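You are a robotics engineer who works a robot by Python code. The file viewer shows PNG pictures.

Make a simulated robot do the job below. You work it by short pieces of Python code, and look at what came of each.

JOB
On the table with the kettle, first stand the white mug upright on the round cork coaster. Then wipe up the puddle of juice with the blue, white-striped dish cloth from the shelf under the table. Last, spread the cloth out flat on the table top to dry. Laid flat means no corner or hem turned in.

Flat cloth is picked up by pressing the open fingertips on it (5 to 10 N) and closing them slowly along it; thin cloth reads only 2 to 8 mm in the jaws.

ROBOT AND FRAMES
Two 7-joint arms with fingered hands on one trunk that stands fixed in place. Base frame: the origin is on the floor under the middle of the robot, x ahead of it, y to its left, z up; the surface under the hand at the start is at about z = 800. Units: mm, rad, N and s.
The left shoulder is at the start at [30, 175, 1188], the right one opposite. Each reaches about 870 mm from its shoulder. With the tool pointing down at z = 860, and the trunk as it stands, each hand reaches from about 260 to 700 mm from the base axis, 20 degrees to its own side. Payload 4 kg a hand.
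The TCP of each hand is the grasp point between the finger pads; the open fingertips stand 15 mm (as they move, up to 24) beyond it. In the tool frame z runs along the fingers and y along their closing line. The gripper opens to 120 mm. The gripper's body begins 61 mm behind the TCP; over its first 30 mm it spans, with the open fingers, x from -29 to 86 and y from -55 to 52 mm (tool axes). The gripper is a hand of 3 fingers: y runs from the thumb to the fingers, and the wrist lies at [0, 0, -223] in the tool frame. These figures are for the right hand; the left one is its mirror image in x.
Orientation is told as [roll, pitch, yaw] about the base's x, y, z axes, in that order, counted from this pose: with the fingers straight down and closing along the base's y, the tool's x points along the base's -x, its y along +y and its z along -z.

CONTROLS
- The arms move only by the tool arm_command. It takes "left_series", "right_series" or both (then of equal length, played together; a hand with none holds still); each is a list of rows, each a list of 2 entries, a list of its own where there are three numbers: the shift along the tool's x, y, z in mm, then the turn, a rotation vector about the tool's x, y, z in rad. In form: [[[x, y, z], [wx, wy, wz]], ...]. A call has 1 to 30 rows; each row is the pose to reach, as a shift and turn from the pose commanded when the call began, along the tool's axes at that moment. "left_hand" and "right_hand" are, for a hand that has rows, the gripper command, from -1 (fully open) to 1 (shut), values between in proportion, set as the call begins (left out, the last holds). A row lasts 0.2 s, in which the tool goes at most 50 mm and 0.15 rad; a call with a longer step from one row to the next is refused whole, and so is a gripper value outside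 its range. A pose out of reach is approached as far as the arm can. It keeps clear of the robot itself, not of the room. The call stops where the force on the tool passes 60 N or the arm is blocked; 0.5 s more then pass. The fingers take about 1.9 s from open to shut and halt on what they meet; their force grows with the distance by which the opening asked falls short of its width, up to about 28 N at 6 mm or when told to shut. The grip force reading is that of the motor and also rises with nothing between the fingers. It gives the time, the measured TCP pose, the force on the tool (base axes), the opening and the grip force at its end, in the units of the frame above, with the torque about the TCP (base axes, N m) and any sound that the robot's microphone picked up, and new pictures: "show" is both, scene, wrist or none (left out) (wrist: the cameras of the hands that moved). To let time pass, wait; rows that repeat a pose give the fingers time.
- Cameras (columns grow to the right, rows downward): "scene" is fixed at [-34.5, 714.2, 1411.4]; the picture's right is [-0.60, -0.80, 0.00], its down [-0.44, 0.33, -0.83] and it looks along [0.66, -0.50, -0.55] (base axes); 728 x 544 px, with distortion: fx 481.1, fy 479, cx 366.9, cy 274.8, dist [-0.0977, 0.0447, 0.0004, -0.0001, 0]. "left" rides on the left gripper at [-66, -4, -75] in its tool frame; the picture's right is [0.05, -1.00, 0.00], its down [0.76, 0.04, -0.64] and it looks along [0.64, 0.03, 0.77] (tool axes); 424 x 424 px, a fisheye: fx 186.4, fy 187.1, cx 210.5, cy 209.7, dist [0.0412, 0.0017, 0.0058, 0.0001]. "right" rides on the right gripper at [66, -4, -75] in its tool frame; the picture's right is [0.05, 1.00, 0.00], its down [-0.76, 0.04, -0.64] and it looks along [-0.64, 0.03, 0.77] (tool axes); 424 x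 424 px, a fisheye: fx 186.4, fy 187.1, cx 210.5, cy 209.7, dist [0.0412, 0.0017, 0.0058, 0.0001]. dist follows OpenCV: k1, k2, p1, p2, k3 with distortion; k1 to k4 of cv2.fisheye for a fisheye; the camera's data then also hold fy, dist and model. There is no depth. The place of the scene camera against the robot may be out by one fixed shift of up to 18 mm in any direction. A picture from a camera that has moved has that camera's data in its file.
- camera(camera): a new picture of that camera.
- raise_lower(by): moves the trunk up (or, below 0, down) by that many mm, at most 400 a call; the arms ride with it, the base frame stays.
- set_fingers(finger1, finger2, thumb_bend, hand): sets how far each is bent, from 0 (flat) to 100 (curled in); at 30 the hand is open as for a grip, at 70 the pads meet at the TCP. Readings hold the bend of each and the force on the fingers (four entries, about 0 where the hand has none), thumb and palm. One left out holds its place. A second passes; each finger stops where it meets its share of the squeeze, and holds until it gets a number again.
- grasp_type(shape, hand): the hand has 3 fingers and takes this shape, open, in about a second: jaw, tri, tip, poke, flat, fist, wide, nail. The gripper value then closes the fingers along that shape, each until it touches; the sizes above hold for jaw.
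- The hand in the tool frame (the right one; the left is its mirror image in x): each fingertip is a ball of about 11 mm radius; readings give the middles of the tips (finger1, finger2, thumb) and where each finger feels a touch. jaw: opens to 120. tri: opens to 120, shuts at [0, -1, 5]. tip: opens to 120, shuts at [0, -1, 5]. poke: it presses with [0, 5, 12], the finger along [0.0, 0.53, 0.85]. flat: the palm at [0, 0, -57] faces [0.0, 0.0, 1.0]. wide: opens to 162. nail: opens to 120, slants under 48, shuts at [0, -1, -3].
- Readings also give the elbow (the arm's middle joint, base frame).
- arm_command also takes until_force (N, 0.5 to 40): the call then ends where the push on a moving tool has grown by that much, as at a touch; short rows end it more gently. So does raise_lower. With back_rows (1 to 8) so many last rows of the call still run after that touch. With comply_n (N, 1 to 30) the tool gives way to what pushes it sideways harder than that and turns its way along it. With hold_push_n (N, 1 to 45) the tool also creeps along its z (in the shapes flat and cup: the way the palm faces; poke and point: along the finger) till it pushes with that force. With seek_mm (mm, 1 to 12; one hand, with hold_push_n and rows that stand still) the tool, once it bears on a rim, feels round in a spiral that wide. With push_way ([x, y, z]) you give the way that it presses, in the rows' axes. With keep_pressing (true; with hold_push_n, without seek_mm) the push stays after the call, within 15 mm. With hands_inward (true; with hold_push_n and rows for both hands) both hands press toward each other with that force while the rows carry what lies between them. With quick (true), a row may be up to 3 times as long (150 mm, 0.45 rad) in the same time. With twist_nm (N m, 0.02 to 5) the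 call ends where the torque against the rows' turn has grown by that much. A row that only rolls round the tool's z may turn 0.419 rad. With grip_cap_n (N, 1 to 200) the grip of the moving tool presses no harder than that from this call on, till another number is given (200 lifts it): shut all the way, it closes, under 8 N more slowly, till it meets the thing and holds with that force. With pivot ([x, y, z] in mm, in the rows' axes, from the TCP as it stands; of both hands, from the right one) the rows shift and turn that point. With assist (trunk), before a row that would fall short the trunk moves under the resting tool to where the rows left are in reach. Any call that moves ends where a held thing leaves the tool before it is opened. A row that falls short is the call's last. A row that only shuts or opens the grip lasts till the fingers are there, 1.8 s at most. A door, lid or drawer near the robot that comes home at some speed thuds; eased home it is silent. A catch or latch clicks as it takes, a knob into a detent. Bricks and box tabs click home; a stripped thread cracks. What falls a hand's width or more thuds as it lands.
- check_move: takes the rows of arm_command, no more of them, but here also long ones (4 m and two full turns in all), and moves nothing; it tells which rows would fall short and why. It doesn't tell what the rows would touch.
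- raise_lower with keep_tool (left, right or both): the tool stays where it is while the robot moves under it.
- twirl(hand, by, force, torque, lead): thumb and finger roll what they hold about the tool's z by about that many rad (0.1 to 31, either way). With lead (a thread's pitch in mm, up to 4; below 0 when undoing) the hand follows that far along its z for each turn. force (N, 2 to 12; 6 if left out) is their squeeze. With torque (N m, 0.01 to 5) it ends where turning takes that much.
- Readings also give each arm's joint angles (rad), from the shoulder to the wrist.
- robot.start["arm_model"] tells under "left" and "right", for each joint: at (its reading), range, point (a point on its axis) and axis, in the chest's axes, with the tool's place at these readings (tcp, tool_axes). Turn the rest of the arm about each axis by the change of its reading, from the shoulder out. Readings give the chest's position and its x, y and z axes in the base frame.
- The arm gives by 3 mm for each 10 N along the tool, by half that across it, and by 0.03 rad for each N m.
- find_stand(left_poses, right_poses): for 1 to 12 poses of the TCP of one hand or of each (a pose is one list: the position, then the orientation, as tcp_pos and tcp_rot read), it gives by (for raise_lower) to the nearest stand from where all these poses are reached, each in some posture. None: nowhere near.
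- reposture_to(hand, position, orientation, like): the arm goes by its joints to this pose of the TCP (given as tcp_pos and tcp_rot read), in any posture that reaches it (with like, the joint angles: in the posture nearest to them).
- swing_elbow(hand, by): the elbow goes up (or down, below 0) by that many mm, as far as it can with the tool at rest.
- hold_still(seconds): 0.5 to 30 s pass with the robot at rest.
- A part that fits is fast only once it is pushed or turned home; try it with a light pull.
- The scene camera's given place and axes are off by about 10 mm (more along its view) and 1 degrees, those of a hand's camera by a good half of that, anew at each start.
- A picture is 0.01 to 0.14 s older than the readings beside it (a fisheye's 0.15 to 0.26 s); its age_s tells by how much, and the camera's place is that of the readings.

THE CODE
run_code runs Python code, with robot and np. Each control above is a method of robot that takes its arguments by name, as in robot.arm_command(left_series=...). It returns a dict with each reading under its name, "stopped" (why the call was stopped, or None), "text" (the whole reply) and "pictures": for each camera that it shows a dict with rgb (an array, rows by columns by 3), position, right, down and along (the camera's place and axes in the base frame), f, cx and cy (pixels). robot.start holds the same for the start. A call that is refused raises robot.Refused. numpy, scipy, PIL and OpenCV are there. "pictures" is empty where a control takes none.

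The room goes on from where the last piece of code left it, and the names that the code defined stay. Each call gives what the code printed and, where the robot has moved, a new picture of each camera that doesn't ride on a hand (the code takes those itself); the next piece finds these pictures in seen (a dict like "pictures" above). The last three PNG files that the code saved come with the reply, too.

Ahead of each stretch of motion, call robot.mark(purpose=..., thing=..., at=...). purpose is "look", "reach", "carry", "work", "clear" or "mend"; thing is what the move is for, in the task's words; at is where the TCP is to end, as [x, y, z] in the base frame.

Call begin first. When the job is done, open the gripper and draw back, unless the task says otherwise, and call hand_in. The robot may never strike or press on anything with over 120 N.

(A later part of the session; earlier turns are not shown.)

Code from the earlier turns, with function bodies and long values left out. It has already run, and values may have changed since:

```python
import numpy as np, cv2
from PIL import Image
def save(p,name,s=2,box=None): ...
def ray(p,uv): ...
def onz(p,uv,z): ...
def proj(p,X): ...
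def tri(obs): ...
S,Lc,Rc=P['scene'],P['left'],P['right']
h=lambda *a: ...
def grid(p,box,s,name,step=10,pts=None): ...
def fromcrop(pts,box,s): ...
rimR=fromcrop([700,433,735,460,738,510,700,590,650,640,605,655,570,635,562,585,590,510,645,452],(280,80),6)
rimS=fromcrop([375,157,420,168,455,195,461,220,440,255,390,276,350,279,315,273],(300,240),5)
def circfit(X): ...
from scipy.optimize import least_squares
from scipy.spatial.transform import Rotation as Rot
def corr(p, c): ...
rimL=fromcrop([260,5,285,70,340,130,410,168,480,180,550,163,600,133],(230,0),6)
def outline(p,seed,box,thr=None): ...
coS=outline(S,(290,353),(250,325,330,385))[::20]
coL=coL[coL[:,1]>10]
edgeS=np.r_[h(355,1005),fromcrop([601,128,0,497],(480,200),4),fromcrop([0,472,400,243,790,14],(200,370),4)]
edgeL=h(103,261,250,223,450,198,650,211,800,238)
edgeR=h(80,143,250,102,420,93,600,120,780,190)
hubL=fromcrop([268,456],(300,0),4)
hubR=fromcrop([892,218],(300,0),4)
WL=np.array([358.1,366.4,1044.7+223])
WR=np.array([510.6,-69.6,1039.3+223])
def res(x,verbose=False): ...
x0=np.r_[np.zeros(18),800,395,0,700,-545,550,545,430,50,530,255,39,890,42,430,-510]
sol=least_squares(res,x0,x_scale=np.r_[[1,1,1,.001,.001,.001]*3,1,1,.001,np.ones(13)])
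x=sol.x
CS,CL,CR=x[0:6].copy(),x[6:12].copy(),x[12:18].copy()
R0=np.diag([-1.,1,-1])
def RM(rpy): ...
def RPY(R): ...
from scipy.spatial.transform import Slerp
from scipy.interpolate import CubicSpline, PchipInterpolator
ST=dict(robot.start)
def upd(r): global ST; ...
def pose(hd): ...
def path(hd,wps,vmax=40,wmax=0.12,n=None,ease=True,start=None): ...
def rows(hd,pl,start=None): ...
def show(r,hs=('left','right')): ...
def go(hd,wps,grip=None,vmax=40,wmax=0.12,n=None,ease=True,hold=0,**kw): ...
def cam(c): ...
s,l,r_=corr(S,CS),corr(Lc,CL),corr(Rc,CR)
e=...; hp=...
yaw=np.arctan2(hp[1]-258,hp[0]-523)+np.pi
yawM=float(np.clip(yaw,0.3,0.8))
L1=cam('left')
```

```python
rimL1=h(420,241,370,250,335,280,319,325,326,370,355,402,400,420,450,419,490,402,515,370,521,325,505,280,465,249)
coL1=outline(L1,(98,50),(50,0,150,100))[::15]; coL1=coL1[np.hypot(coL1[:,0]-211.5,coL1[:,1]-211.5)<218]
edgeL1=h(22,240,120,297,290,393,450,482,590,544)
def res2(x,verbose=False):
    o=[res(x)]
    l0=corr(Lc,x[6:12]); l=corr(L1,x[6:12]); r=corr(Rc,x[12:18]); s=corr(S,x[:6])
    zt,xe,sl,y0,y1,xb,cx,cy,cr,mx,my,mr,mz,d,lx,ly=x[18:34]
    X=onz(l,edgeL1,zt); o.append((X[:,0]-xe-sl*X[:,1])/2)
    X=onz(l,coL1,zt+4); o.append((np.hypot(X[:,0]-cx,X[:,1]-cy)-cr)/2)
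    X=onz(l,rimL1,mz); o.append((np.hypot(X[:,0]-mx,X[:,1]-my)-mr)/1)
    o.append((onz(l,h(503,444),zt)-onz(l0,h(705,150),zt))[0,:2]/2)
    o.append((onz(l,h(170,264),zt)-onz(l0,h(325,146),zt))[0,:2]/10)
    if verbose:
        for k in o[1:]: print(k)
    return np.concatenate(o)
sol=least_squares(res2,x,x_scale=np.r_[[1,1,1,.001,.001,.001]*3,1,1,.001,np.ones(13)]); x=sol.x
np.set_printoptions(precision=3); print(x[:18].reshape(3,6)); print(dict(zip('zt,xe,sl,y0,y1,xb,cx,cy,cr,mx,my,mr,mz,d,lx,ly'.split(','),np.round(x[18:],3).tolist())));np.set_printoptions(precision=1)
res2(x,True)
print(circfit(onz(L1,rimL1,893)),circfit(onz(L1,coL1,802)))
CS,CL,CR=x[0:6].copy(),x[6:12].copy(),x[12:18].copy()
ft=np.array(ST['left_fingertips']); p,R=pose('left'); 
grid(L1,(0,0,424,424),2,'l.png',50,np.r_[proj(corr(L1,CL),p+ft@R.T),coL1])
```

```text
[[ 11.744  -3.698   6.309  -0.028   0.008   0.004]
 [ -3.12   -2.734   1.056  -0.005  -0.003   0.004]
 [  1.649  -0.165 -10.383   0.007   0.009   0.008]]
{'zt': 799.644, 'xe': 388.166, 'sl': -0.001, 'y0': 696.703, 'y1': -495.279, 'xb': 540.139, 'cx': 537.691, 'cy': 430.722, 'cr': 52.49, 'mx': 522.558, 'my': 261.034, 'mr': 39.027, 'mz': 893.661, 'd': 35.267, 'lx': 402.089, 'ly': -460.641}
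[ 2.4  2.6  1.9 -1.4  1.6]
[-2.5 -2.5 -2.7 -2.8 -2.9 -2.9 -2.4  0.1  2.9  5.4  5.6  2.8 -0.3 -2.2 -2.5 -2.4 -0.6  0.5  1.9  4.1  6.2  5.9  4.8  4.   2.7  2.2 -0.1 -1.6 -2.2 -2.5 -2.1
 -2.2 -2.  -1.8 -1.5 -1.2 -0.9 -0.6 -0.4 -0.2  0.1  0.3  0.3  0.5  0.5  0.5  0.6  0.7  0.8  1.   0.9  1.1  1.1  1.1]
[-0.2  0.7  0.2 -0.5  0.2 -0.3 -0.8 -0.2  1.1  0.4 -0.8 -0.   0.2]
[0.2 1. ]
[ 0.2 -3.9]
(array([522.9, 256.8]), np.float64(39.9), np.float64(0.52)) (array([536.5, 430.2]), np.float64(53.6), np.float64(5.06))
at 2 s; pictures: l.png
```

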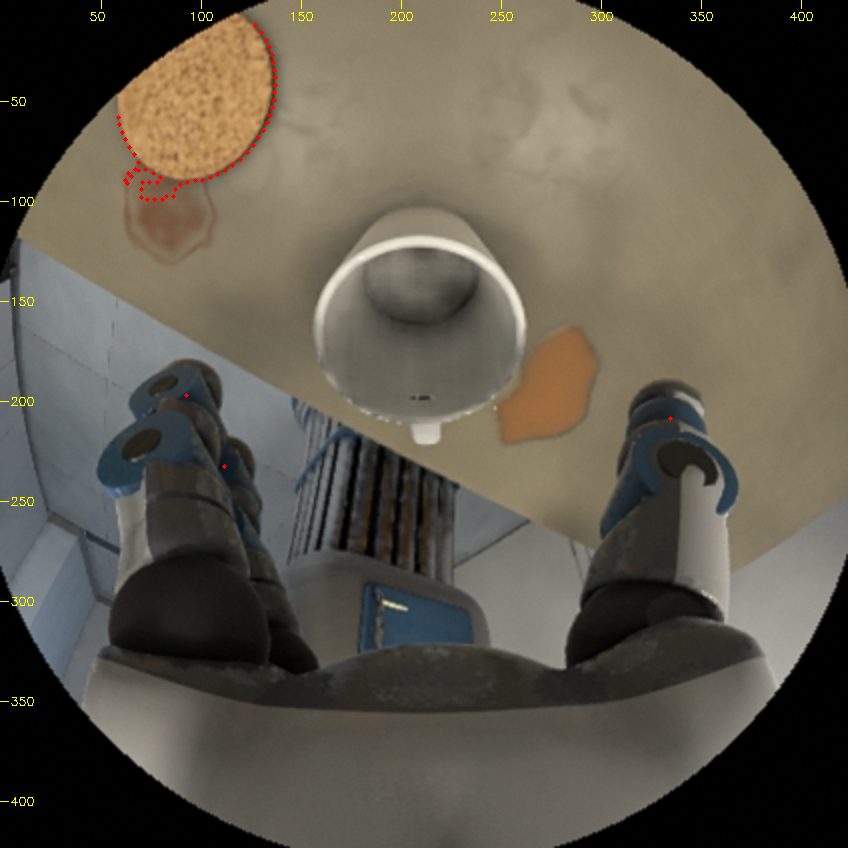

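```python
coL1=coL1[~((coL1[:,0]<92)&(coL1[:,1]>79))]
sol=least_squares(res2,x,x_scale=np.r_[[1,1,1,.001,.001,.001]*3,1,1,.001,np.ones(13)],loss='soft_l1'); x=sol.x
np.set_printoptions(precision=3); print(x[:18].reshape(3,6)); print(dict(zip('zt,xe,sl,y0,y1,xb,cx,cy,cr,mx,my,mr,mz,d,lx,ly'.split(','),np.round(x[18:],3).tolist())));np.set_printoptions(precision=1)
res2(x,True)
CS,CL,CR=x[0:6].copy(),x[6:12].copy(),x[12:18].copy()
mug=x[27:29].copy(); coaster=x[24:26].copy()
assert np.linalg.norm(mug-[523,259])<6
r=go('left',[([mug[0],mug[1],870],RM([0,0,yawM]))],grip=-0.75,vmax=25)
r=go('left',[([mug[0],mug[1],870],RM([0,0,yawM]))],grip=1,n=1,hold=3,grip_cap_n=18)
print(r['text'])
L2=cam('left'); save(L2,'l.png',2)
```

```text
[[ 12.192  -1.505  -0.612  -0.028   0.006   0.005]
 [ -2.4    -3.747   2.243  -0.001  -0.009  -0.001]
 [  0.341  -0.981 -10.361   0.004   0.009   0.005]]
{'zt': 794.569, 'xe': 388.151, 'sl': -0.002, 'y0': 702.406, 'y1': -500.739, 'xb': 549.186, 'cx': 540.963, 'cy': 433.736, 'cr': 52.013, 'mx': 522.708, 'my': 261.674, 'mr': 39.046, 'mz': 891.259, 'd': 36.002, 'lx': 399.335, 'ly': -454.328}
[ 0.2  0.7  0.5 -2.3  1.4]
[ 0.1  0.1  0.   0.  -0.  -0.   0.1 -0.4 -0.1 -0.4 -0.3 -0.3 -0.3 -0.1 -0.1 -0.  -0.   0.   0.1  0.2  0.1  0.2 -0.  -0.1 -0.1 -0.1 -0.1  0.  -0.1 -0.1 -0.1
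 -0.2]
[-0.4  0.4 -0.  -0.5  0.4  0.1 -0.4  0.1  1.4  0.6 -0.5  0.1  0.1]
[-1.1  0.6]
[-0.3 -3.8]
t 3.7 stopped None
left tcp_pos=[521.4, 261.0, 867.8] tcp_rot=[0.005, 0.003, 0.696] wrist_force=[-0.1, 0.3, 0.1] opening=104.8 grasp_force=0.0 elbow=[325.3, 251.9, 1330.7] finger forces=[0.1, 0.1, 0.1, 0.0, 0.0, 0.0]
t 5.0 stopped None
left tcp_pos=[521.6, 261.8, 871.7] tcp_rot=[-0.003, 0.003, 0.704] wrist_force=[0.3, 0.2, -0.7] opening=81.4 grasp_force=0.1 elbow=[320.9, 254.7, 1331.2] finger forces=[0.0, 0.0, 0.1, 0.1, 0.3, 0.0]
t: 5.0
left_tcp_pos: [521.6, 261.8, 871.7]
left_tcp_rot: [-0.003, 0.003, 0.704]
left_wrist_force: [0.3, 0.2, -0.7]
left_mean force: [0.0, 0.15, -0.03]
left_moment: [0.0, 0.01, 0.01]
left_opening: 81.4
left_grasp_force: 0.1
left_shape: jaw
left_bend: [43.0, 43.0, 43.0]
left_finger forces: [0.0, 0.0, 0.1, 0.1, 0.3, 0.0]
left_fingertips: [[-14.9, 50.5, 4.6], [14.6, 50.5, 5.1], [0.1, -51.5, 3.9]]
left_joint angles: [0.054, 0.963, -0.262, 1.552, -0.227, 0.583, 2.264]
left_elbow: [320.9, 254.7, 1331.2]
right_tcp_pos: [510.4, -69.8, 1039.4]
right_tcp_rot: [0.0, -0.001, 0.001]
right_wrist_force: [0.0, 1.2, 1.1]
right_mean force: [0.18, -0.27, 0.21]
right_moment: [0.02, -0.01, 0.0]
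right_opening: 120.2
right_grasp_force: 0.1
right_shape: jaw
right_bend: [30.0, 30.0, 30.0]
right_finger forces: [0.0, 0.0, 0.0, 0.0, 0.1, 0.0]
right_fingertips: [[15.1, 69.5, 5.1], [-14.8, 69.7, 4.3], [0.0, -72.0, 2.6]]
right_joint angles: [-0.096, 0.754, 0.23, 1.599, -0.6, 0.995, -0.916]
right_elbow: [282.0, -222.0, 1409.9]
left joints allow a turn about the tool's z of: [5.934, -1.571]
trunk travel left (down, up): [-250.0, 290.0]
chest position: [1.4, -1.5, 1187.6]
chest axes: [[1.0, 0.0, -0.0005], [0.0, 1.0, 0.0], [0.0005, 0.0, 1.0]]
at 5 s; pictures: scene, l.png
```

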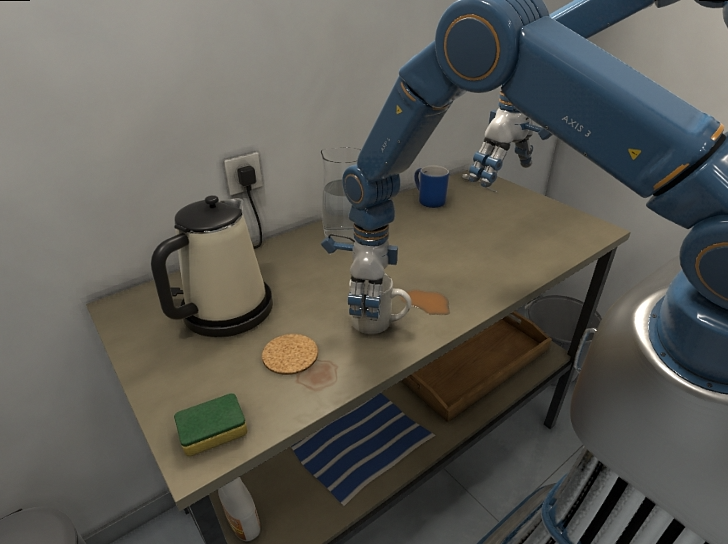

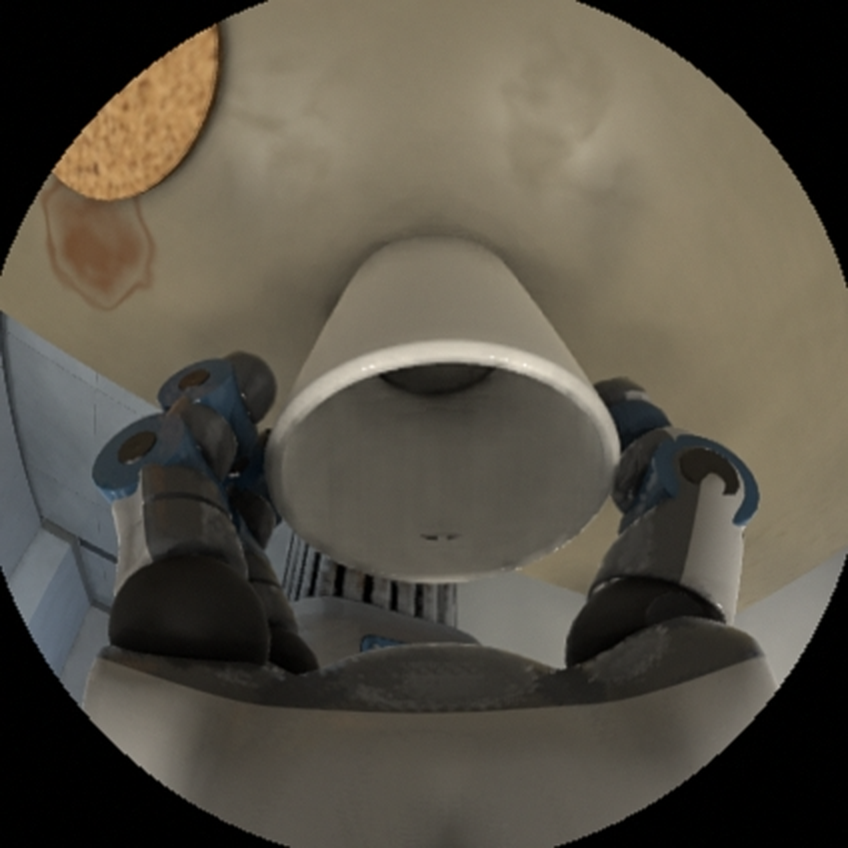

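```python
r=upd(robot.hold_still(seconds=0.6)); print(r['text'])
L2=cam('left'); save(L2,'l.png',2)
```

```text
t: 6.0
left_tcp_pos: [521.4, 261.9, 871.5]
left_tcp_rot: [-0.003, 0.003, 0.704]
left_wrist_force: [0.5, 0.4, -0.9]
left_mean force: [-0.24, 0.61, -0.07]
left_moment: [-0.02, 0.0, -0.01]
left_opening: 71.1
left_grasp_force: 18.1
left_shape: jaw
left_bend: [49.0, 49.0, 44.0]
left_finger forces: [2.8, 2.7, 0.0, 0.1, 5.6, 0.0]
left_fingertips: [[-14.8, 43.5, 5.5], [15.7, 42.4, 5.9], [-0.7, -51.3, 2.9]]
left_touch: [[-11.3, 34.9, 4.8], [12.0, 33.7, 5.1], [-0.3, -40.3, 3.6]]
left_joint angles: [0.054, 0.965, -0.262, 1.552, -0.227, 0.583, 2.264]
left_elbow: [320.9, 254.7, 1331.2]
right_tcp_pos: [510.4, -69.7, 1039.3]
right_tcp_rot: [0.0, -0.001, 0.001]
right_wrist_force: [0.0, -0.2, 0.4]
right_mean force: [-0.08, -0.1, 0.1]
right_moment: [0.0, -0.01, -0.02]
right_opening: 120.2
right_grasp_force: 0.0
right_shape: jaw
right_bend: [30.0, 30.0, 30.0]
right_finger forces: [0.0, 0.0, 0.1, 0.0, 0.1, 0.0]
right_fingertips: [[15.1, 69.5, 5.1], [-14.8, 69.7, 4.3], [0.0, -72.0, 2.6]]
right_joint angles: [-0.096, 0.754, 0.23, 1.599, -0.6, 0.995, -0.916]
right_elbow: [282.0, -222.0, 1409.9]
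trunk travel left (down, up): [-250.0, 290.0]
chest position: [1.4, -1.4, 1187.6]
chest axes: [[1.0, 0.0, -0.0005], [0.0, 1.0, -0.0001], [0.0005, 0.0001, 1.0]]
at 6 s; pictures: scene, l.png
```

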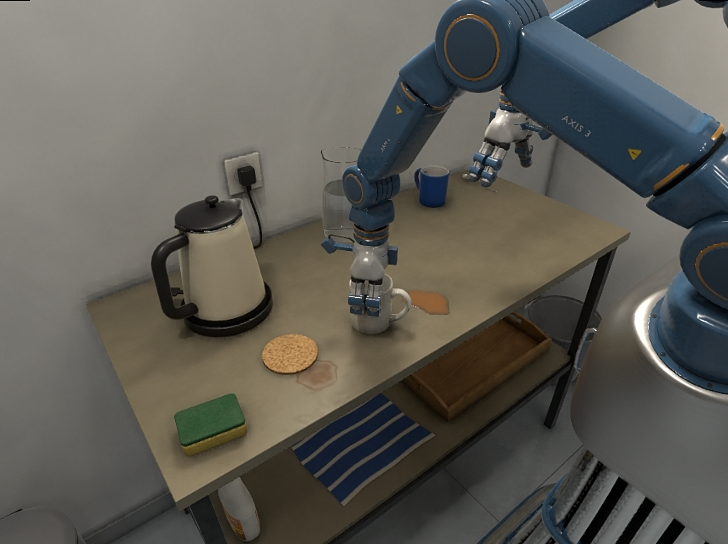

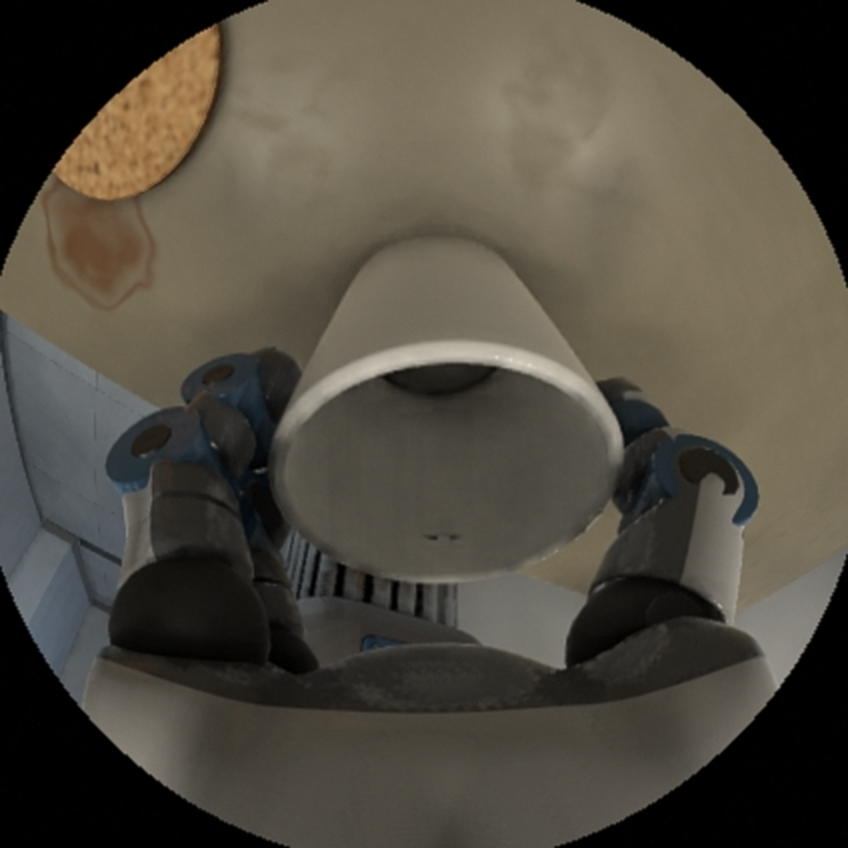

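```python
p,R=pose('left'); off=R@np.array([-1.0,-1.5,0]); tgt=coaster-off[:2]
Rm=RM([0,0,yawM])
robot.mark(purpose='carry',thing='white mug',at=[tgt[0],tgt[1],877])
r=go('left',[([p[0],p[1]+2,892],Rm),([p[0]+6,p[1]+55,918],Rm),([tgt[0]-3,tgt[1]-35,915],Rm),([tgt[0],tgt[1],892],Rm)],vmax=25,grip=1,grip_cap_n=28,hold=1)
print(r['left_touch'],r.get('left_mean force'))
L3=cam('left'); save(L3,'l.png',2); S3=cam('scene'); save(S3,'s.png',5,(220,260,380,400))
```

```text
t 9.6 stopped None
left tcp_pos=[540.2, 435.2, 894.6] tcp_rot=[0.0, -0.004, 0.698] wrist_force=[-0.4, 0.4, -2.7] opening=67.4 grasp_force=28.2 elbow=[302.3, 338.2, 1293.1] finger forces=[12.7, 12.9, 0.0, 0.1, 26.7, 0.0]
[[-11.4, 34.9, 4.7], [11.4, 34.2, 4.9], [0.2, -40.6, 2.5]] None
at 10 s; pictures: scene, l.png, s.png
```

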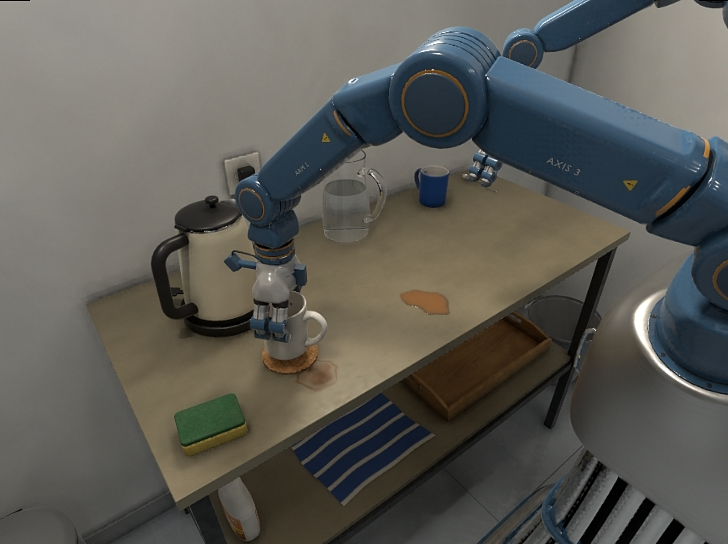

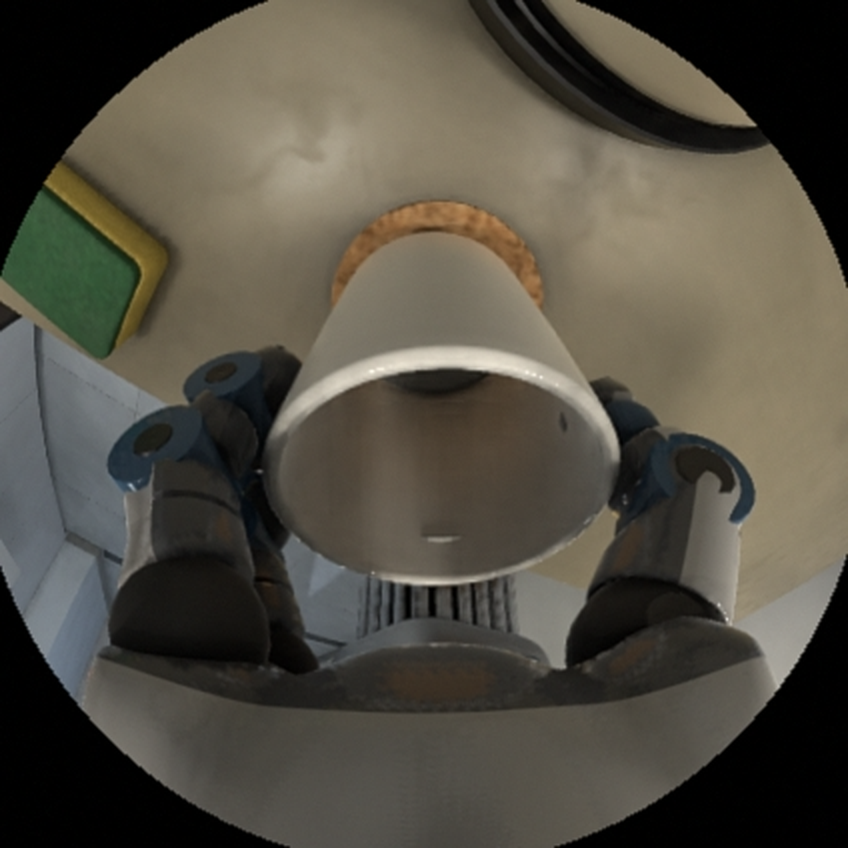

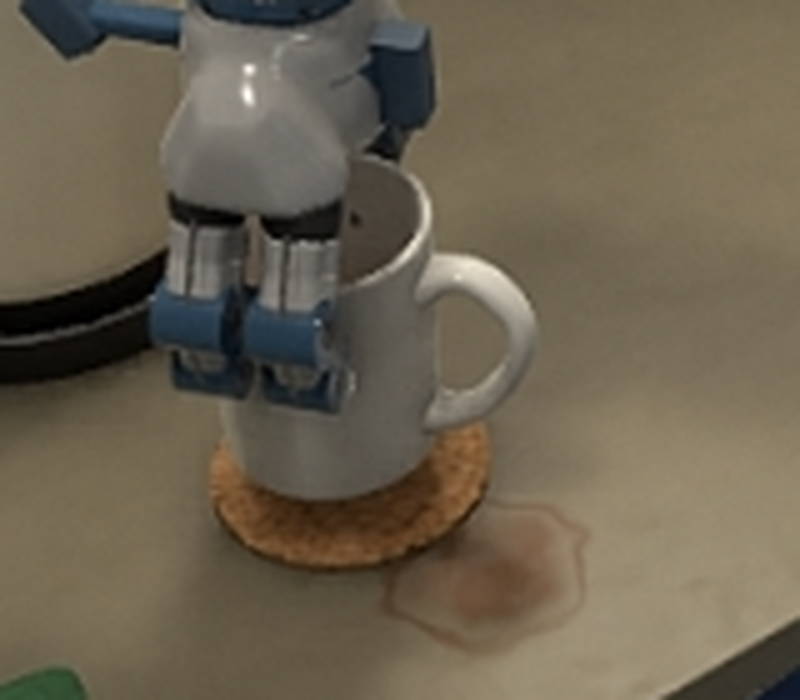

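```python
print(circfit(onz(corr(L3,CL),h(332,295,340,260,365,226,400,206,440,200,480,208,515,235,538,270,544,298),800)))
r=go('left',[([tgt[0],tgt[1]-1,872],Rm)],n=7,ease=False,until_force=3)
print(r['text'][:300])
```

```text
(array([537.8, 430.3]), np.float64(51.2), np.float64(0.46))
t 11.6 stopped stopped in row 7 (left hand): the force on the tool changed by as much as was asked; the commanded pose now lies on the row's line, as far along as the tool got
left tcp_pos=[538.3, 431.7, 875.8] tcp_rot=[0.0, -0.004, 0.698] wrist_force=[0.5, -0.5, -1.8] opening=67.4 grasp_force=28.1 elbow=[307.8, 337.1, 1283.0] finger forces=[12.9, 15.0, 0.1, 0.0, 28.4, 0.0]
t: 11.6
left_tcp_pos: [538.3, 431.7, 875.8]
left_tcp_rot: [0.0, -0.004, 0.698]
left_wrist_force: [0.5, -0.5, -1.8]
left_moment: [0.01, -0.01, 0.0]
left_opening: 67.4
left_grasp_force: 28.1
left_shape: jaw
left_bend: [49.0, 50.0, 46.0]
left_finger forces: [12.9, 15.0, 0.1, 0.0, 28.4, 0.0]
left_finger
at 12 s; pictures: scene
```

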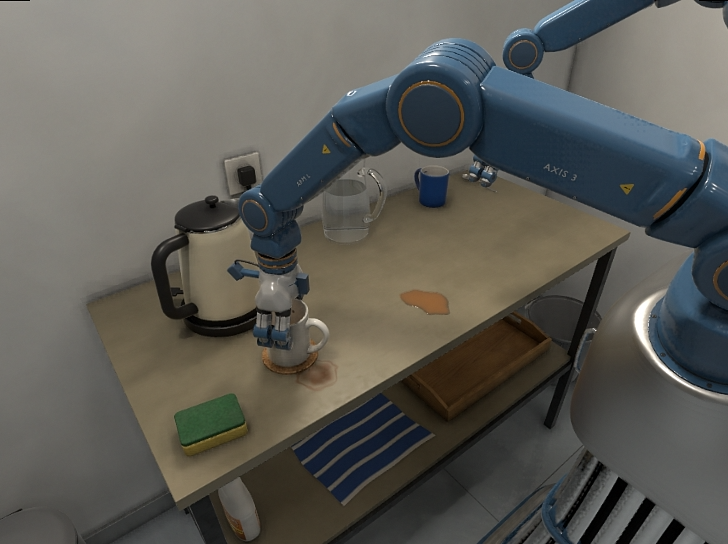

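```python
AM=robot.start['arm_model']
def fk(hd,q,chest=(1.2,-1.5,1187.5)):
    m=AM[hd]; Rr=np.eye(3); t=np.zeros(3); pts=[]; axs=[]
    for i in range(7):
        a=np.array(m['axis'][i]); a=a/np.linalg.norm(a); c=np.array(m['point'][i])
        pts.append(Rr@c+t+chest); axs.append(Rr@a)
        Ri=Rot.from_rotvec(a*(q[i]-m['at'][i])).as_matrix()
        t=Rr@(c-Ri@c)+t; Rr=Rr@Ri
    return Rr@np.array(m['tcp'])+t+chest, Rr@np.array(m['tool_axes']).T, np.array(pts), np.array(axs)
p,R,pts,_=fk('left',ST['left_joint angles']); print(p,RPY(R),pts[3],ST['left_elbow'])
s=corr(S,CS)
E=np.r_[fromcrop([362,630,0,925],(480,200),4),fromcrop([1115,238,500,693],(200,370),4)]
for z in (340,350,360,370,380):
    print(z,'shelf edge',onz(s,E,z)[:,:2].ravel(),'cloth',onz(s,fromcrop([575,543,943,260,365,310,722,90],(200,370),4),z)[:,:2].ravel(),'tray',onz(s,fromcrop([995,203,810,50],(200,370),4),z)[:,:2].ravel(),'bottle',onz(s,fromcrop([195,650],(200,370),4),z)[:,:2].ravel())
print('thick',[ (z,onz(s,fromcrop([0,530,595,157],(480,200),4),z)[:,0]) for z in (760,770,780)])
Sx=seen['scene']
print('pitcher',onz(s,[[347,232]],797),'blue mug',onz(s,[[433,201]],797),'spoon',onz(s,[[468,177],[497,192]],797),'puddle',onz(s,outline(Sx,(425,302),(390,280,460,325))[::25],797)[:,:2])
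for tilt in (0,0.3,0.6):
  for nm,lp,rp in (('x-close',[515,360,372],[525,120,372]),('near',[460,360,372],[465,120,372]),('y',[485,340,372],[495,145,372])):
    o=lambda yw:RPY(Rot.from_euler('y',-tilt).as_matrix()@RM([0,0,yw])).tolist()
    r=robot.find_stand(left_poses=[lp+o(-1.57)],right_poses=[rp+o(-1.57)])
    print(tilt,nm,r['text'][:200].replace('\n',' | '))
```

```text
[539.  432.6 876.7] [-0.  -0.   0.7] [ 307.5  336.2 1282.5] [307.8, 337.1, 1283.0]
340 shelf edge [ 416.6 -456.9  407.1  -19.3  413.1  -20.9  412.4  474.2] cloth [459.1 390.5 472.1  82.3 672.1 406.  677.2 105.4] tray [484.   21.7 667.5  29.9] bottle [534.9 597.4]
350 shelf edge [ 412.3 -446.1  402.9  -12.6  408.8  -14.2  408.1  476.3] cloth [454.4 393.4 467.3  88.1 665.5 408.7 670.5 111. ] tray [479.1  28.1 660.9  36.2] bottle [529.5 598.4]
360 shelf edge [ 408.1 -435.2  398.7   -5.8  404.6   -7.4  403.9  478.5] cloth [449.8 396.3 462.5  93.9 658.8 411.5 663.8 116.6] tray [474.2  34.5 654.3  42.4] bottle [524.2 599.4]
370 shelf edge [ 403.8 -424.4  394.5    0.9  400.3   -0.7  399.7  480.6] cloth [445.1 399.2 457.7  99.7 652.2 414.3 657.1 122.1] tray [469.3  40.8 647.7  48.7] bottle [518.8 600.4]
380 shelf edge [ 399.5 -413.6  390.4    7.7  396.1    6.1  395.4  482.8] cloth [440.4 402.2 452.9 105.5 645.5 417.1 650.4 127.7] tray [464.4  47.2 641.1  55. ] bottle [513.4 601.4]
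thick [(760, array([395. , 396.5])), (770, array([388.4, 389.8])), (780, array([381.7, 383.1]))]
pitcher [[835.7  94.6 797. ]] blue mug [[ 830.4 -204.3  797. ]] spoon [[ 886.9 -413.6  797. ]
 [ 758.4 -400.7  797. ]] puddle [[548.3 126.5]
 [551.1 141.8]
 [553.3 157.5]
 [534.2 167.8]
 [517.6 165.3]
 [506.7 157.9]
 [491.1 155. ]
 [474.  153.8]
 [465.1 145. ]
 [456.8 135.6]
 [453.1 121.7]
 [468.  108.1]
 [484.1  94.8]
 [503.8  92.1]
 [515.7  98.9]
 [525.1 108.2]
 [535.9 116.3]
 [546.7 124.4]]
0 x-close by: None
0 near by: None
0 y by: None
0.3 x-close by: None
0.3 near by: None
0.3 y by: None
0.6 x-close by: None
0.6 near by: None
0.6 y by: None
at 12 s; pictures: scene
```

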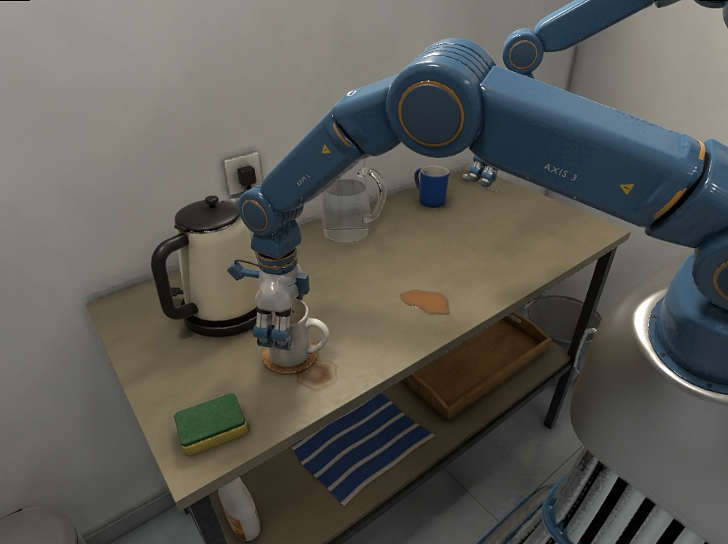

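```python
def lim(hd): a=np.array(AM[hd]['range']); return a[:,0],a[:,1]
def fkf(hd,q,chest):
    m=AM[hd]; Rr=np.eye(3); t=np.zeros(3); pts=np.zeros((7,3)); axs=np.zeros((7,3))
    A=_A[hd];C=_C[hd]
    for i in range(7):
        a=A[i];c=C[i]; pts[i]=Rr@c+t; axs[i]=Rr@a
        th=q[i]-m['at'][i]; K=_K[hd][i]; Ri=np.eye(3)+np.sin(th)*K+(1-np.cos(th))*K@K
        t=Rr@(c-Ri@c)+t; Rr=Rr@Ri
    return Rr@np.array(m['tcp'])+t+chest, Rr@np.array(m['tool_axes']).T, pts+chest, axs
_A={k:np.array(AM[k]['axis'])/np.linalg.norm(AM[k]['axis'],axis=1,keepdims=True) for k in AM}; _C={k:np.array(AM[k]['point']) for k in AM}
_K={k:[np.array([[0,-a[2],a[1]],[a[2],0,-a[0]],[-a[1],a[0],0]]) for a in _A[k]] for k in AM}
def slabd(X):
    X=np.atleast_2d(X); dx=np.maximum(388-X[:,0],0); dz=np.maximum(np.maximum(768-X[:,2],X[:,2]-797),0); return np.hypot(dx,dz)
def clear(pts,p,R):
    u=np.linspace(0,1,15)[:,None]
    return min(slabd(pts[1]+(pts[3]-pts[1])*u).min()-55,slabd(pts[3]).min()-62,slabd(pts[3]+(pts[5]-pts[3])*u).min()-48,slabd(pts[5]+(p-pts[5])*u).min()-50)
def ik(hd,p,R,cz,q0,it=60,marg=0.03):
    lo,hi=lim(hd); lo=lo+marg; hi=hi-marg; q=np.clip(np.array(q0,float),lo,hi); ch=np.array([1.2,-1.5,cz])
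    for _ in range(it):
        pp,RR,pts,axs=fkf(hd,q,ch)
        e=np.r_[(p-pp)/300,Rot.from_matrix(R@RR.T).as_rotvec()]
        if np.linalg.norm(e)<1e-3: break
        J=np.r_[np.cross(axs,pp-pts).T/300,axs.T]
        w=np.ones(7)
        for k in range(3):
            Jw=J*w; dq=w*(Jw.T@np.linalg.solve(Jw@Jw.T+1e-3*np.eye(6),e))
            bad=((q<=lo+1e-9)&(dq<0))|((q>=hi-1e-9)&(dq>0))
            if not bad.any(): break
            w[bad]=0
        n=np.abs(dq).max(); q=np.clip(q+dq*min(1,0.4/max(n,1e-9)),lo,hi)
    pp,RR,pts,axs=fkf(hd,q,ch); e=np.r_[(p-pp)/300,Rot.from_matrix(R@RR.T).as_rotvec()]
    return q,np.linalg.norm(e),pts
rng=np.random.default_rng(0)
def best(hd,p,R,cz=938,n=14):
    out=[]; lo,hi=lim(hd)
    for k in range(n):
        q0=np.r_[rng.uniform(-1,1),rng.uniform(1,2),rng.uniform(-1.5,1.5),rng.uniform(.5,1.5),rng.uniform(-1.5,1.5),rng.uniform(-1.2,1.2),rng.uniform(-1,1)]
        q,e,pts=ik(hd,np.array(p,float),R,cz,q0,40)
        if e<3e-3: out.append((clear(pts,np.array(p,float),R),q,pts[3]))
    return sorted(out,key=lambda a:-a[0])
TR=lambda tilt,yw,az=0:Rot.from_euler('z',az).as_matrix()@Rot.from_euler('y',-tilt).as_matrix()@RM([0,0,yw])
np.set_printoptions(precision=2)
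import time;t0=time.time()
for hd,pp in (('left',[480,345,372]),('left',[490,245,372]),('left',[510,365,372]),('right',[495,145,372]),('right',[440,100,372]),('right',[440,-100,372])):
  for tilt in (0,0.3,0.6,0.9):
    o=best(hd,pp,TR(tilt,0,0 if hd=='left' else 0.4))
    r=robot.find_stand(**{hd+'_poses':[pp+RPY(TR(tilt,0,0 if hd=='left' else 0.4)).tolist()]})
    print(hd,pp,tilt,len(o),(round(o[0][0]),o[0][1],o[0][2].round(),round(o[-1][0])) if o else None,r['text'][:40])
print(time.time()-t0)
```

```text
left [480, 345, 372] 0 14 (19, array([ 0.9 ,  1.66,  0.69,  1.04,  1.55, -0.84, -1.25]), array([252., 383., 801.]), -46) by: None
left [480, 345, 372] 0.3 14 (113, array([ 1.35,  2.03,  1.3 ,  1.33,  0.72, -0.99, -1.32]), array([128., 383., 696.]), -22) by: -200.0
left [480, 345, 372] 0.6 13 (158, array([ 1.52,  2.02,  1.16,  1.44,  0.51, -0.64, -1.16]), array([ 80., 392., 690.]), 3) by: -200.0
left [480, 345, 372] 0.9 14 (207, array([ 1.56,  1.98,  0.96,  1.4 , -0.3 , -0.29, -0.3 ]), array([ 63., 401., 695.]), 6) by: -200.0
left [490, 245, 372] 0 14 (26, array([ 0.86,  1.78,  0.85,  1.14,  1.28, -0.98, -1.  ]), array([261., 352., 773.]), -48) by: -200.0
left [490, 245, 372] 0.3 13 (103, array([ 1.2 ,  2.  ,  1.11,  1.41,  0.65, -1.  , -0.94]), array([168., 370., 704.]), -36) by: -200.0
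left [490, 245, 372] 0.6 13 (150, array([ 1.37,  2.03,  1.  ,  1.53,  0.25, -0.75, -0.72]), array([119., 378., 688.]), -12) by: -200.0
left [490, 245, 372] 0.9 13 (199, array([ 1.43,  2.03,  0.84,  1.49, -0.42, -0.56, -0.11]), array([ 97., 380., 683.]), -11) by: -200.0
left [510, 365, 372] 0 14 (3, array([ 0.78,  1.7 ,  0.6 ,  0.77,  1.83, -0.82, -1.48]), array([277., 352., 797.]), -39) by: None
left [510, 365, 372] 0.3 13 (-19, array([ 0.55,  1.51, -0.13,  1.15, -0.07,  0.05,  1.05]), array([313., 338., 863.]), -33) by: -200.0
left [510, 365, 372] 0.6 10 (125, array([ 1.32,  1.83,  0.96,  1.29,  0.61, -0.46, -0.9 ]), array([139., 418., 737.]), 24) by: -200.0
left [510, 365, 372] 0.9 13 (193, array([ 1.5 ,  2.03,  1.09,  1.26,  0.01, -0.21, -0.66]), array([ 83., 389., 687.]), 4) by: -200.0
right [495, 145, 372] 0 0 None by: None
right [495, 145, 372] 0.3 14 (18, array([-0.68,  2.03, -0.56,  0.85, -2.53, -0.25,  1.47]), array([265.,  37., 830.]), -4) by: None
right [495, 145, 372] 0.6 8 (48, array([-0.74,  2.03, -0.51,  1.09,  0.21, -0.27, -1.24]), array([253.,  52., 835.]), 23) by: None
right [495, 145, 372] 0.9 0 None by: None
right [440, 100, 372] 0 13 (15, array([-0.75,  2.03, -0.72,  0.96,  0.92,  0.59, -1.86]), array([256.,  50., 838.]), -21) by: None
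right [440, 100, 372] 0.3 14 (53, array([-0.93,  2.03, -0.72,  1.28, -1.12, -0.33,  0.31]), array([222.,  84., 851.]), -11) by: -200.0
right [440, 100, 372] 0.6 12 (82, array([-0.9 ,  2.03, -0.56,  1.42,  0.08, -0.51, -0.94]), array([223.,  82., 847.]), 18) by: -200.0
right [440, 100, 372] 0.9 11 (53, array([-0.56,  2.03, -0.28,  1.4 ,  0.27, -0.98, -1.58]), array([276.,  18., 820.]), 10) by: None
right [440, -100, 372] 0 14 (72, array([ 0.85,  2.03,  1.  ,  1.38,  0.89, -1.24,  2.08]), array([ 244., -307.,  715.]), -48) by: -200.0
right [440, -100, 372] 0.3 14 (113, array([ 1.07,  2.03,  0.91,  1.59,  0.58, -1.03,  2.2 ]), array([ 193., -345.,  699.]), -27) by: -200.0
right [440, -100, 372] 0.6 11 (160, array([ 1.24,  2.03,  0.78,  1.67,  0.19, -0.75,  2.4 ]), array([ 148., -366.,  688.]), -10) by: -200.0
right [440, -100, 372] 0.9 13 (206, array([ 1.32,  2.03,  0.64,  1.62, -0.48, -0.52,  2.97]), array([ 123., -372.,  683.]), -3) by: -200.0
9.315089702606201
at 12 s; pictures: scene
```

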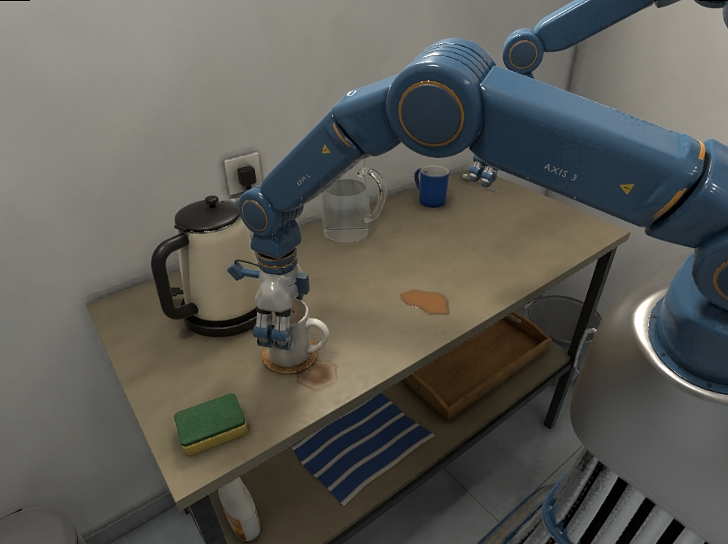

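```python
for pp in ([497,128,372],[480,128,372],[460,128,372],[440,128,372]):
  for az in (0.3,0.55,0.8):
    o=[]
    for tilt in (0.1,0.2,0.3,0.4,0.5,0.6):
        Rr=TR(tilt,0,az)
        r=robot.find_stand(right_poses=[[pp[0],pp[1],pp[2]+48]+RPY(Rr).tolist()])
        o.append(r['text'][4:12].strip())
    print(pp,az,o)
# min-norm prediction of the path already driven
def track(hd,q,pl,cz):
    Q=[]
    for p,R in pl:
        q,e,pts=ik(hd,p,R,cz,q,20); Q.append((q,e,pts))
    return Q
q0=robot.start['left_joint angles']
pl=path('left',[([523,258,945],Rm),([523,261,870],Rm)],vmax=10,wmax=.03,start=(np.array(robot.start['left_tcp_pos']),RM([0,0,0])))
Q=track('left',q0,pl,1187.5); print(Q[-1][0],Q[-1][2][3],'real [0.054, 0.963, -0.262, 1.552, -0.227, 0.583, 2.264] 320.9 254.7 1331')
pl=path('left',[([538,432,876],Rm)],vmax=10,start=(np.array([523,261,870.]),Rm))
Q=track('left',[0.054, 0.963, -0.262, 1.552, -0.227, 0.583, 2.264],pl,1187.5); print(Q[-1][0],Q[-1][2][3],ST['left_joint angles'],ST['left_elbow'])
```

```text
[497, 128, 372] 0.3 ['None', 'None', '-200.0', '-200.0', '-200.0', '-200.0']
[497, 128, 372] 0.55 ['None', 'None', '-200.0', '-200.0', '-200.0', '-200.0']
[497, 128, 372] 0.8 ['None', 'None', '-200.0', '-200.0', '-200.0', '-200.0']
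[480, 128, 372] 0.3 ['None', '-200.0', '-200.0', '-200.0', '-200.0', '-200.0']
[480, 128, 372] 0.55 ['None', '-200.0', '-200.0', '-200.0', '-200.0', '-200.0']
[480, 128, 372] 0.8 ['None', '-200.0', '-200.0', '-200.0', '-200.0', '-200.0']
[460, 128, 372] 0.3 ['None', '-200.0', '-200.0', '-200.0', '-200.0', '-200.0']
[460, 128, 372] 0.55 ['-200.0', '-200.0', '-200.0', '-200.0', '-200.0', '-200.0']
[460, 128, 372] 0.8 ['-200.0', '-200.0', '-200.0', '-200.0', '-200.0', '-200.0']
[440, 128, 372] 0.3 ['-200.0', '-200.0', '-200.0', '-200.0', '-200.0', '-200.0']
[440, 128, 372] 0.55 ['-200.0', '-200.0', '-200.0', '-200.0', '-200.0', '-200.0']
[440, 128, 372] 0.8 ['-200.0', '-200.0', '-200.0', '-200.0', '-200.0', '-200.0']
[ 0.06  0.97 -0.25  1.55 -0.25  0.59  2.28] [ 323.54  253.51 1328.89] real [0.054, 0.963, -0.262, 1.552, -0.227, 0.583, 2.264] 320.9 254.7 1331
[ 0.4   1.02 -0.18  1.15 -0.21  0.82  1.92] [ 306.21  339.15 1281.21] [0.386, 1.018, -0.206, 1.155, -0.187, 0.815, 1.904] [307.8, 337.1, 1283.0]
at 12 s; pictures: scene
```

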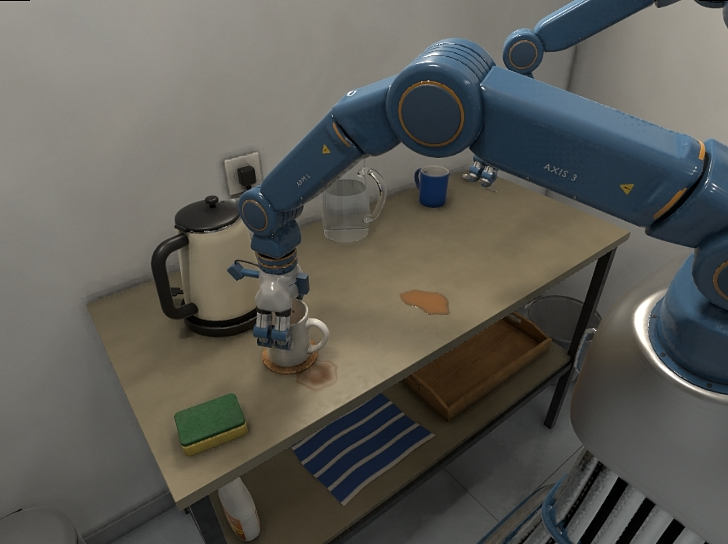

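```python
def fam(hd,p,R,cz=938,n=40):
    o=best(hd,p,R,cz,n); rowsx=[]
    for c,q,el in o:
        q=q.copy()
        if q[5]<0: q[5]*=-1; q[4]-=np.pi*np.sign(q[4]); q[6]-=np.pi*np.sign(q[6])
        rowsx.append(np.r_[c,q,el])
    return np.array(rowsx)
for tilt in (0.25,0.35,0.5):
    f=fam('right',[508,141,372],TR(tilt,0,0.6))
    print('R',tilt); print(f[np.linspace(0,len(f)-1,5).astype(int)] if len(f) else None)
for tilt in (0.15,0.3):
    f=fam('left',[486,341,372],TR(tilt,0,-0.6))
    print('L',tilt); print(f[np.linspace(0,len(f)-1,7).astype(int)] if len(f) else None)
```

```text
R 0.25
[[  4.07  -0.54   2.03  -0.48   0.71   0.37   0.37  -1.79 282.71   8.54 818.46]
 [  4.05  -0.54   2.03  -0.47   0.71   0.37   0.37  -1.78 282.83   8.28 818.31]
 [ -2.14  -0.45   2.    -0.25   0.71  -0.16   0.36  -1.5  295.06  -9.28 818.88]
 [ -4.81  -0.21   2.     0.26   0.71  -1.16   0.5   -1.07 310.66 -52.48 802.78]
 [ -6.29  -0.28   1.99   0.12   0.71  -0.92   0.45  -1.14 308.39 -40.62 809.66]]
R 0.35
[[  13.45   -0.64    2.03   -0.6     0.86    1.1     0.24   -2.35  271.54   28.23  827.91]
 [   5.26    0.01    2.03    0.6     0.86   -1.89    0.58   -0.77  316.29 -100.11  781.03]
 [  -4.46   -0.09    1.98    0.41    0.86   -1.7     0.47   -0.72  320.56  -82.25  799.63]
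 [  -7.89   -0.36    1.94   -0.08    0.86   -0.93    0.21   -0.93  310.51  -28.21  829.52]
 [ -10.79   -0.23    1.94    0.15    0.86   -1.38    0.33   -0.73  318.81  -54.37  819.15]]
R 0.5
[[  26.58   -0.69    2.03   -0.61    1.      2.33    0.23    2.75  264.65   37.91  831.55]
 [  25.49   -0.68    2.02   -0.6     1.      2.34    0.22    2.72  266.23   36.52  832.22]
 [   9.3     0.11    2.03    0.61    1.     -2.34    0.54   -0.43  316.7  -128.05  770.99]
 [   5.     -0.49    1.94   -0.31    1.      3.1     0.12    1.6   298.02   -0.55  839.85]
 [  -7.12   -0.17    1.92    0.17    1.     -2.26    0.31    0.07  325.77  -71.86  819.52]]
L 0.15
[[ 42.69   1.03   1.69   0.8    1.12  -1.69   0.76   1.26 222.83 402.7  787.78]
 [-16.88   0.64   1.5    0.07   1.12  -0.67   0.33   0.92 300.47 354.77 857.91]
 [-24.07   0.57   1.5   -0.06   1.12  -0.34   0.29   0.7  311.74 339.52 863.77]
 [-31.65   0.48   1.51  -0.21   1.12   0.12   0.28   0.37 323.4  319.81 867.42]
 [-36.51   0.42   1.53  -0.32   1.12   0.45   0.3    0.13 330.96 304.07 868.28]
 [-43.54   0.24   1.63  -0.67   1.12   1.18   0.46  -0.28 346.77 250.57 859.09]
 [-44.64   0.26   1.61  -0.62   1.12   1.1    0.43  -0.25 345.27 259.11 861.95]]
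L 0.3
[[ 61.27   1.11   1.67   0.79   1.18  -1.65   0.59   1.19 200.86 418.71 786.59]
 [  7.49   0.77   1.49   0.18   1.18  -0.65   0.21   0.76 274.8  385.42 851.13]
 [  0.83   0.72   1.49   0.09   1.18  -0.31   0.19   0.5  284.95 375.56 856.91]
 [ -5.82   0.66   1.48  -0.01   1.18   0.14   0.18   0.14 295.57 363.58 862.08]
 [ -9.6    0.62   1.48  -0.08   1.18   0.41   0.19  -0.08 302.01 355.29 864.53]
 [-15.75   0.54   1.49  -0.2    1.18   0.83   0.24  -0.39 313.4  338.39 867.65]
 [-30.34   0.35   1.57  -0.53   1.18   1.41   0.44  -0.67 336.77 287.63 864.8 ]]
at 12 s; pictures: none, as the robot has not moved
```

```python
def ori(yaw,tilt=0,roll=0):
    # yaw about base z, then turn about tool y (tilt) and tool x (roll)
    return RM([0,0,yaw])@Rot.from_rotvec([0,tilt,0]).as_matrix()@Rot.from_rotvec([roll,0,0]).as_matrix()
Rp=ori(-2.356,0.12,-0.05); print('wrist offset',Rp@[0,0,-223], 'tips z',(Rp@np.array([[15,45,5.5],[-15,45,5.5],[0,-46,3]]).T)[2])
f=fam('left',[493,353,372],Rp,n=60); print(f[np.linspace(0,len(f)-1,10).astype(int)])
def simseq(hd,q,start,legs,verbose=True):
    for cz,wps in legs:
        if isinstance(wps,(int,float)):
            start=(start[0]+[0,0,wps],start[1]); continue
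        pl=path(hd,wps,vmax=20,wmax=0.06,start=start); Q=track(hd,q,pl,cz)
        cl=[clear(a[2],p,R) for a,(p,R) in zip(Q,pl)]
        q=Q[-1][0]; start=pl[-1]
        if verbose: print(' end',start[0],'q',q,'elbow',Q[-1][2][3].round(),'minclear',round(min(cl)),'endclear',round(cl[-1]),'err',round(max(a[1] for a in Q),4))
    return q,start
q=ST['left_joint angles']; st=pose('left')
for via in ([280,400,880],[250,520,880],[200,560,860]):
    print(via)
    simseq('left',q,st,[(1187.5,[([538,432,950],Rm),([420,440,960],ori(-0.3)),(via,ori(-1.6))]),(0,-248),(939.5,[([330,via[1],470],ori(-2.356,0.12,-0.05)),([493,353,400],Rp),([493,353,372],Rp)])])
```

```text
wrist offset [-26.73 -10.98 221.12] tips z [-1.43 -5.02 -5.26]
[[ 69.23   1.12   1.88   1.16   1.12  -2.17   1.04  -0.47 196.53 384.35 737.92]
 [-10.18  -0.03   2.03  -1.39   1.12   1.88   0.81  -1.97 328.07 145.06 787.01]
 [-17.08   0.66   1.52   0.17   1.12  -1.25   0.41  -0.35 298.24 355.39 852.04]
 [-20.84   0.63   1.52   0.11   1.12  -1.16   0.38  -0.38 303.39 349.32 855.67]
 [-25.21  -0.01   1.93  -1.23   1.12   1.74   0.71  -2.01 338.77 160.01 807.77]
 [-32.04   0.52   1.51  -0.08   1.12  -0.79   0.28  -0.58 319.65 325.71 864.52]
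 [-39.1    0.43   1.53  -0.24   1.12  -0.34   0.23  -0.9  330.62 304.76 868.14]
 [-40.95   0.41   1.54  -0.28   1.12  -0.18   0.22  -1.02 333.54 298.19 868.69]
 [-42.83   0.38   1.54  -0.33   1.12   0.01   0.22  -1.16 336.49 290.89 868.9 ]
 [-47.05   0.31   1.57  -0.46   1.12   0.47   0.24  -1.51 343.01 271.27 867.52]]
[280, 400, 880]
 end [280. 400. 880.] q [ 0.73  0.53 -0.05  2.23 -1.04  0.26  0.2 ] elbow [ 178.  392. 1394.] minclear 37 endclear 86 err 0.0009
 end [493. 353. 372.] q [ 0.16  1.69 -0.77  1.11 -1.94 -0.4   1.2 ] elbow [350. 223. 854.] minclear -48 endclear -44 err 0.001
[250, 520, 880]
 end [250. 520. 880.] q [ 1.18  0.56  0.21  1.95 -0.74  0.44 -0.41] elbow [ 116.  441. 1370.] minclear 37 endclear 111 err 0.0009
 end [493. 353. 372.] q [ 0.61  1.52  0.07  1.11 -1.1   0.36 -0.41] elbow [306. 345. 858.] minclear -45 endclear -23 err 0.001
[200, 560, 860]
 end [200. 560. 860.] q [ 1.36  0.61  0.25  1.89 -0.72  0.42 -0.59] elbow [  85.  460. 1352.] minclear 37 endclear 148 err 0.001
 end [493. 353. 372.] q [ 0.6   1.52  0.06  1.11 -1.08  0.35 -0.42] elbow [308. 343. 858.] minclear -46 endclear -24 err 0.0009
at 12 s; pictures: none, as the robot has not moved
```

```python
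qs,e,pts=ik('left',np.array([493,353,372.]),Rp,939.5,[1.06,1.78,0.95,1.12,-2.03,0.92,-0.4]); print(qs,e,pts[3],clear(pts,np.array([493,353,372.]),Rp))
PRE=np.array([330,390,480.])
qpre,_=simseq('left',qs,(np.array([493,353,372.]),Rp),[(939.5,[([493,353,410],Rp),(PRE,Rp)])])
qa,sa=simseq('left',ST['left_joint angles'],pose('left'),[(1187.5,[([538,432,955],Rm),([410,430,965],ori(-0.4)),([285,420,890],ori(-1.5))])])
for u in np.linspace(0,1,11):
    qq=qa+(qpre-qa)*u; p,R,pts,_=fkf('left',qq,np.array([1.2,-1.5,939.5])); print(round(u,1),p.round(),RPY(R),pts[3].round(),pts[5].round(),round(clear(pts,p,R)))
print('forward again'); simseq('left',qpre,(PRE,Rp),[(939.5,[([493,353,410],Rp),([493,353,372],Rp)])])
# right arm kept in place while the trunk sinks
q=np.array(ST['right_joint angles']); p,R=pose('right')
for cz in np.linspace(1187,939,12): q,e,pts=ik('right',p,R,cz,q)
print(q,e,pts[3])
```

```text
[ 1.06  1.78  0.96  1.11 -2.02  0.92 -0.4 ] 0.00017216599662171704 [214.62 392.23 765.34] 52.80192619687833
 end [330. 390. 480.] q [ 1.56  1.41  0.94  1.96 -2.15  1.02 -0.15] elbow [ 64. 496. 857.] minclear 12 endclear 58 err 0.0008
 end [285. 420. 890.] q [ 0.81  0.51  0.02  2.17 -0.91  0.33  0.12] elbow [ 164.  398. 1397.] minclear 37 endclear 89 err 0.0009
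0.0 [285. 420. 642.] [-0.  -0.  -1.5] [ 164.  398. 1149.] [285. 420. 865.] 53
0.1 [274. 406. 615.] [-0.07 -0.04 -1.65] [ 171.  416. 1123.] [290. 413. 837.] 51
0.2 [266. 393. 590.] [-0.11 -0.08 -1.79] [ 173.  434. 1095.] [293. 406. 811.] 46
0.3 [261. 382. 568.] [-0.12 -0.12 -1.93] [ 171.  450. 1066.] [295. 398. 787.] 43
0.4 [261. 372. 547.] [-0.11 -0.15 -2.05] [ 165.  465. 1035.] [297. 390. 766.] 41
0.5 [265. 364. 528.] [-0.08 -0.15 -2.16] [ 156.  477. 1005.] [298. 382. 748.] 42
0.6 [273. 359. 512.] [-0.05 -0.13 -2.25] [142. 487. 974.] [300. 376. 733.] 45
0.7 [285. 358. 499.] [-0.01 -0.1  -2.31] [126. 494. 944.] [302. 372. 721.] 49
0.8 [300. 362. 489.] [ 0.02 -0.04 -2.36] [107. 498. 914.] [303. 371. 712.] 52
0.9 [316. 372. 483.] [ 0.04  0.04 -2.37] [ 86. 499. 885.] [304. 373. 705.] 55
1.0 [330. 390. 480.] [ 0.05  0.12 -2.36] [ 64. 496. 857.] [303. 379. 701.] 58
forward again
 end [493. 353. 372.] q [ 1.06  1.78  0.96  1.11 -2.01  0.92 -0.4 ] elbow [215. 392. 766.] minclear 12 endclear 53 err 0.0008
[-0.24  0.6   0.32  1.07 -0.49  1.67 -1.05] 4.056884617839409e-05 [ 239.03 -205.01 1199.77]
at 12 s; pictures: none, as the robot has not moved
```

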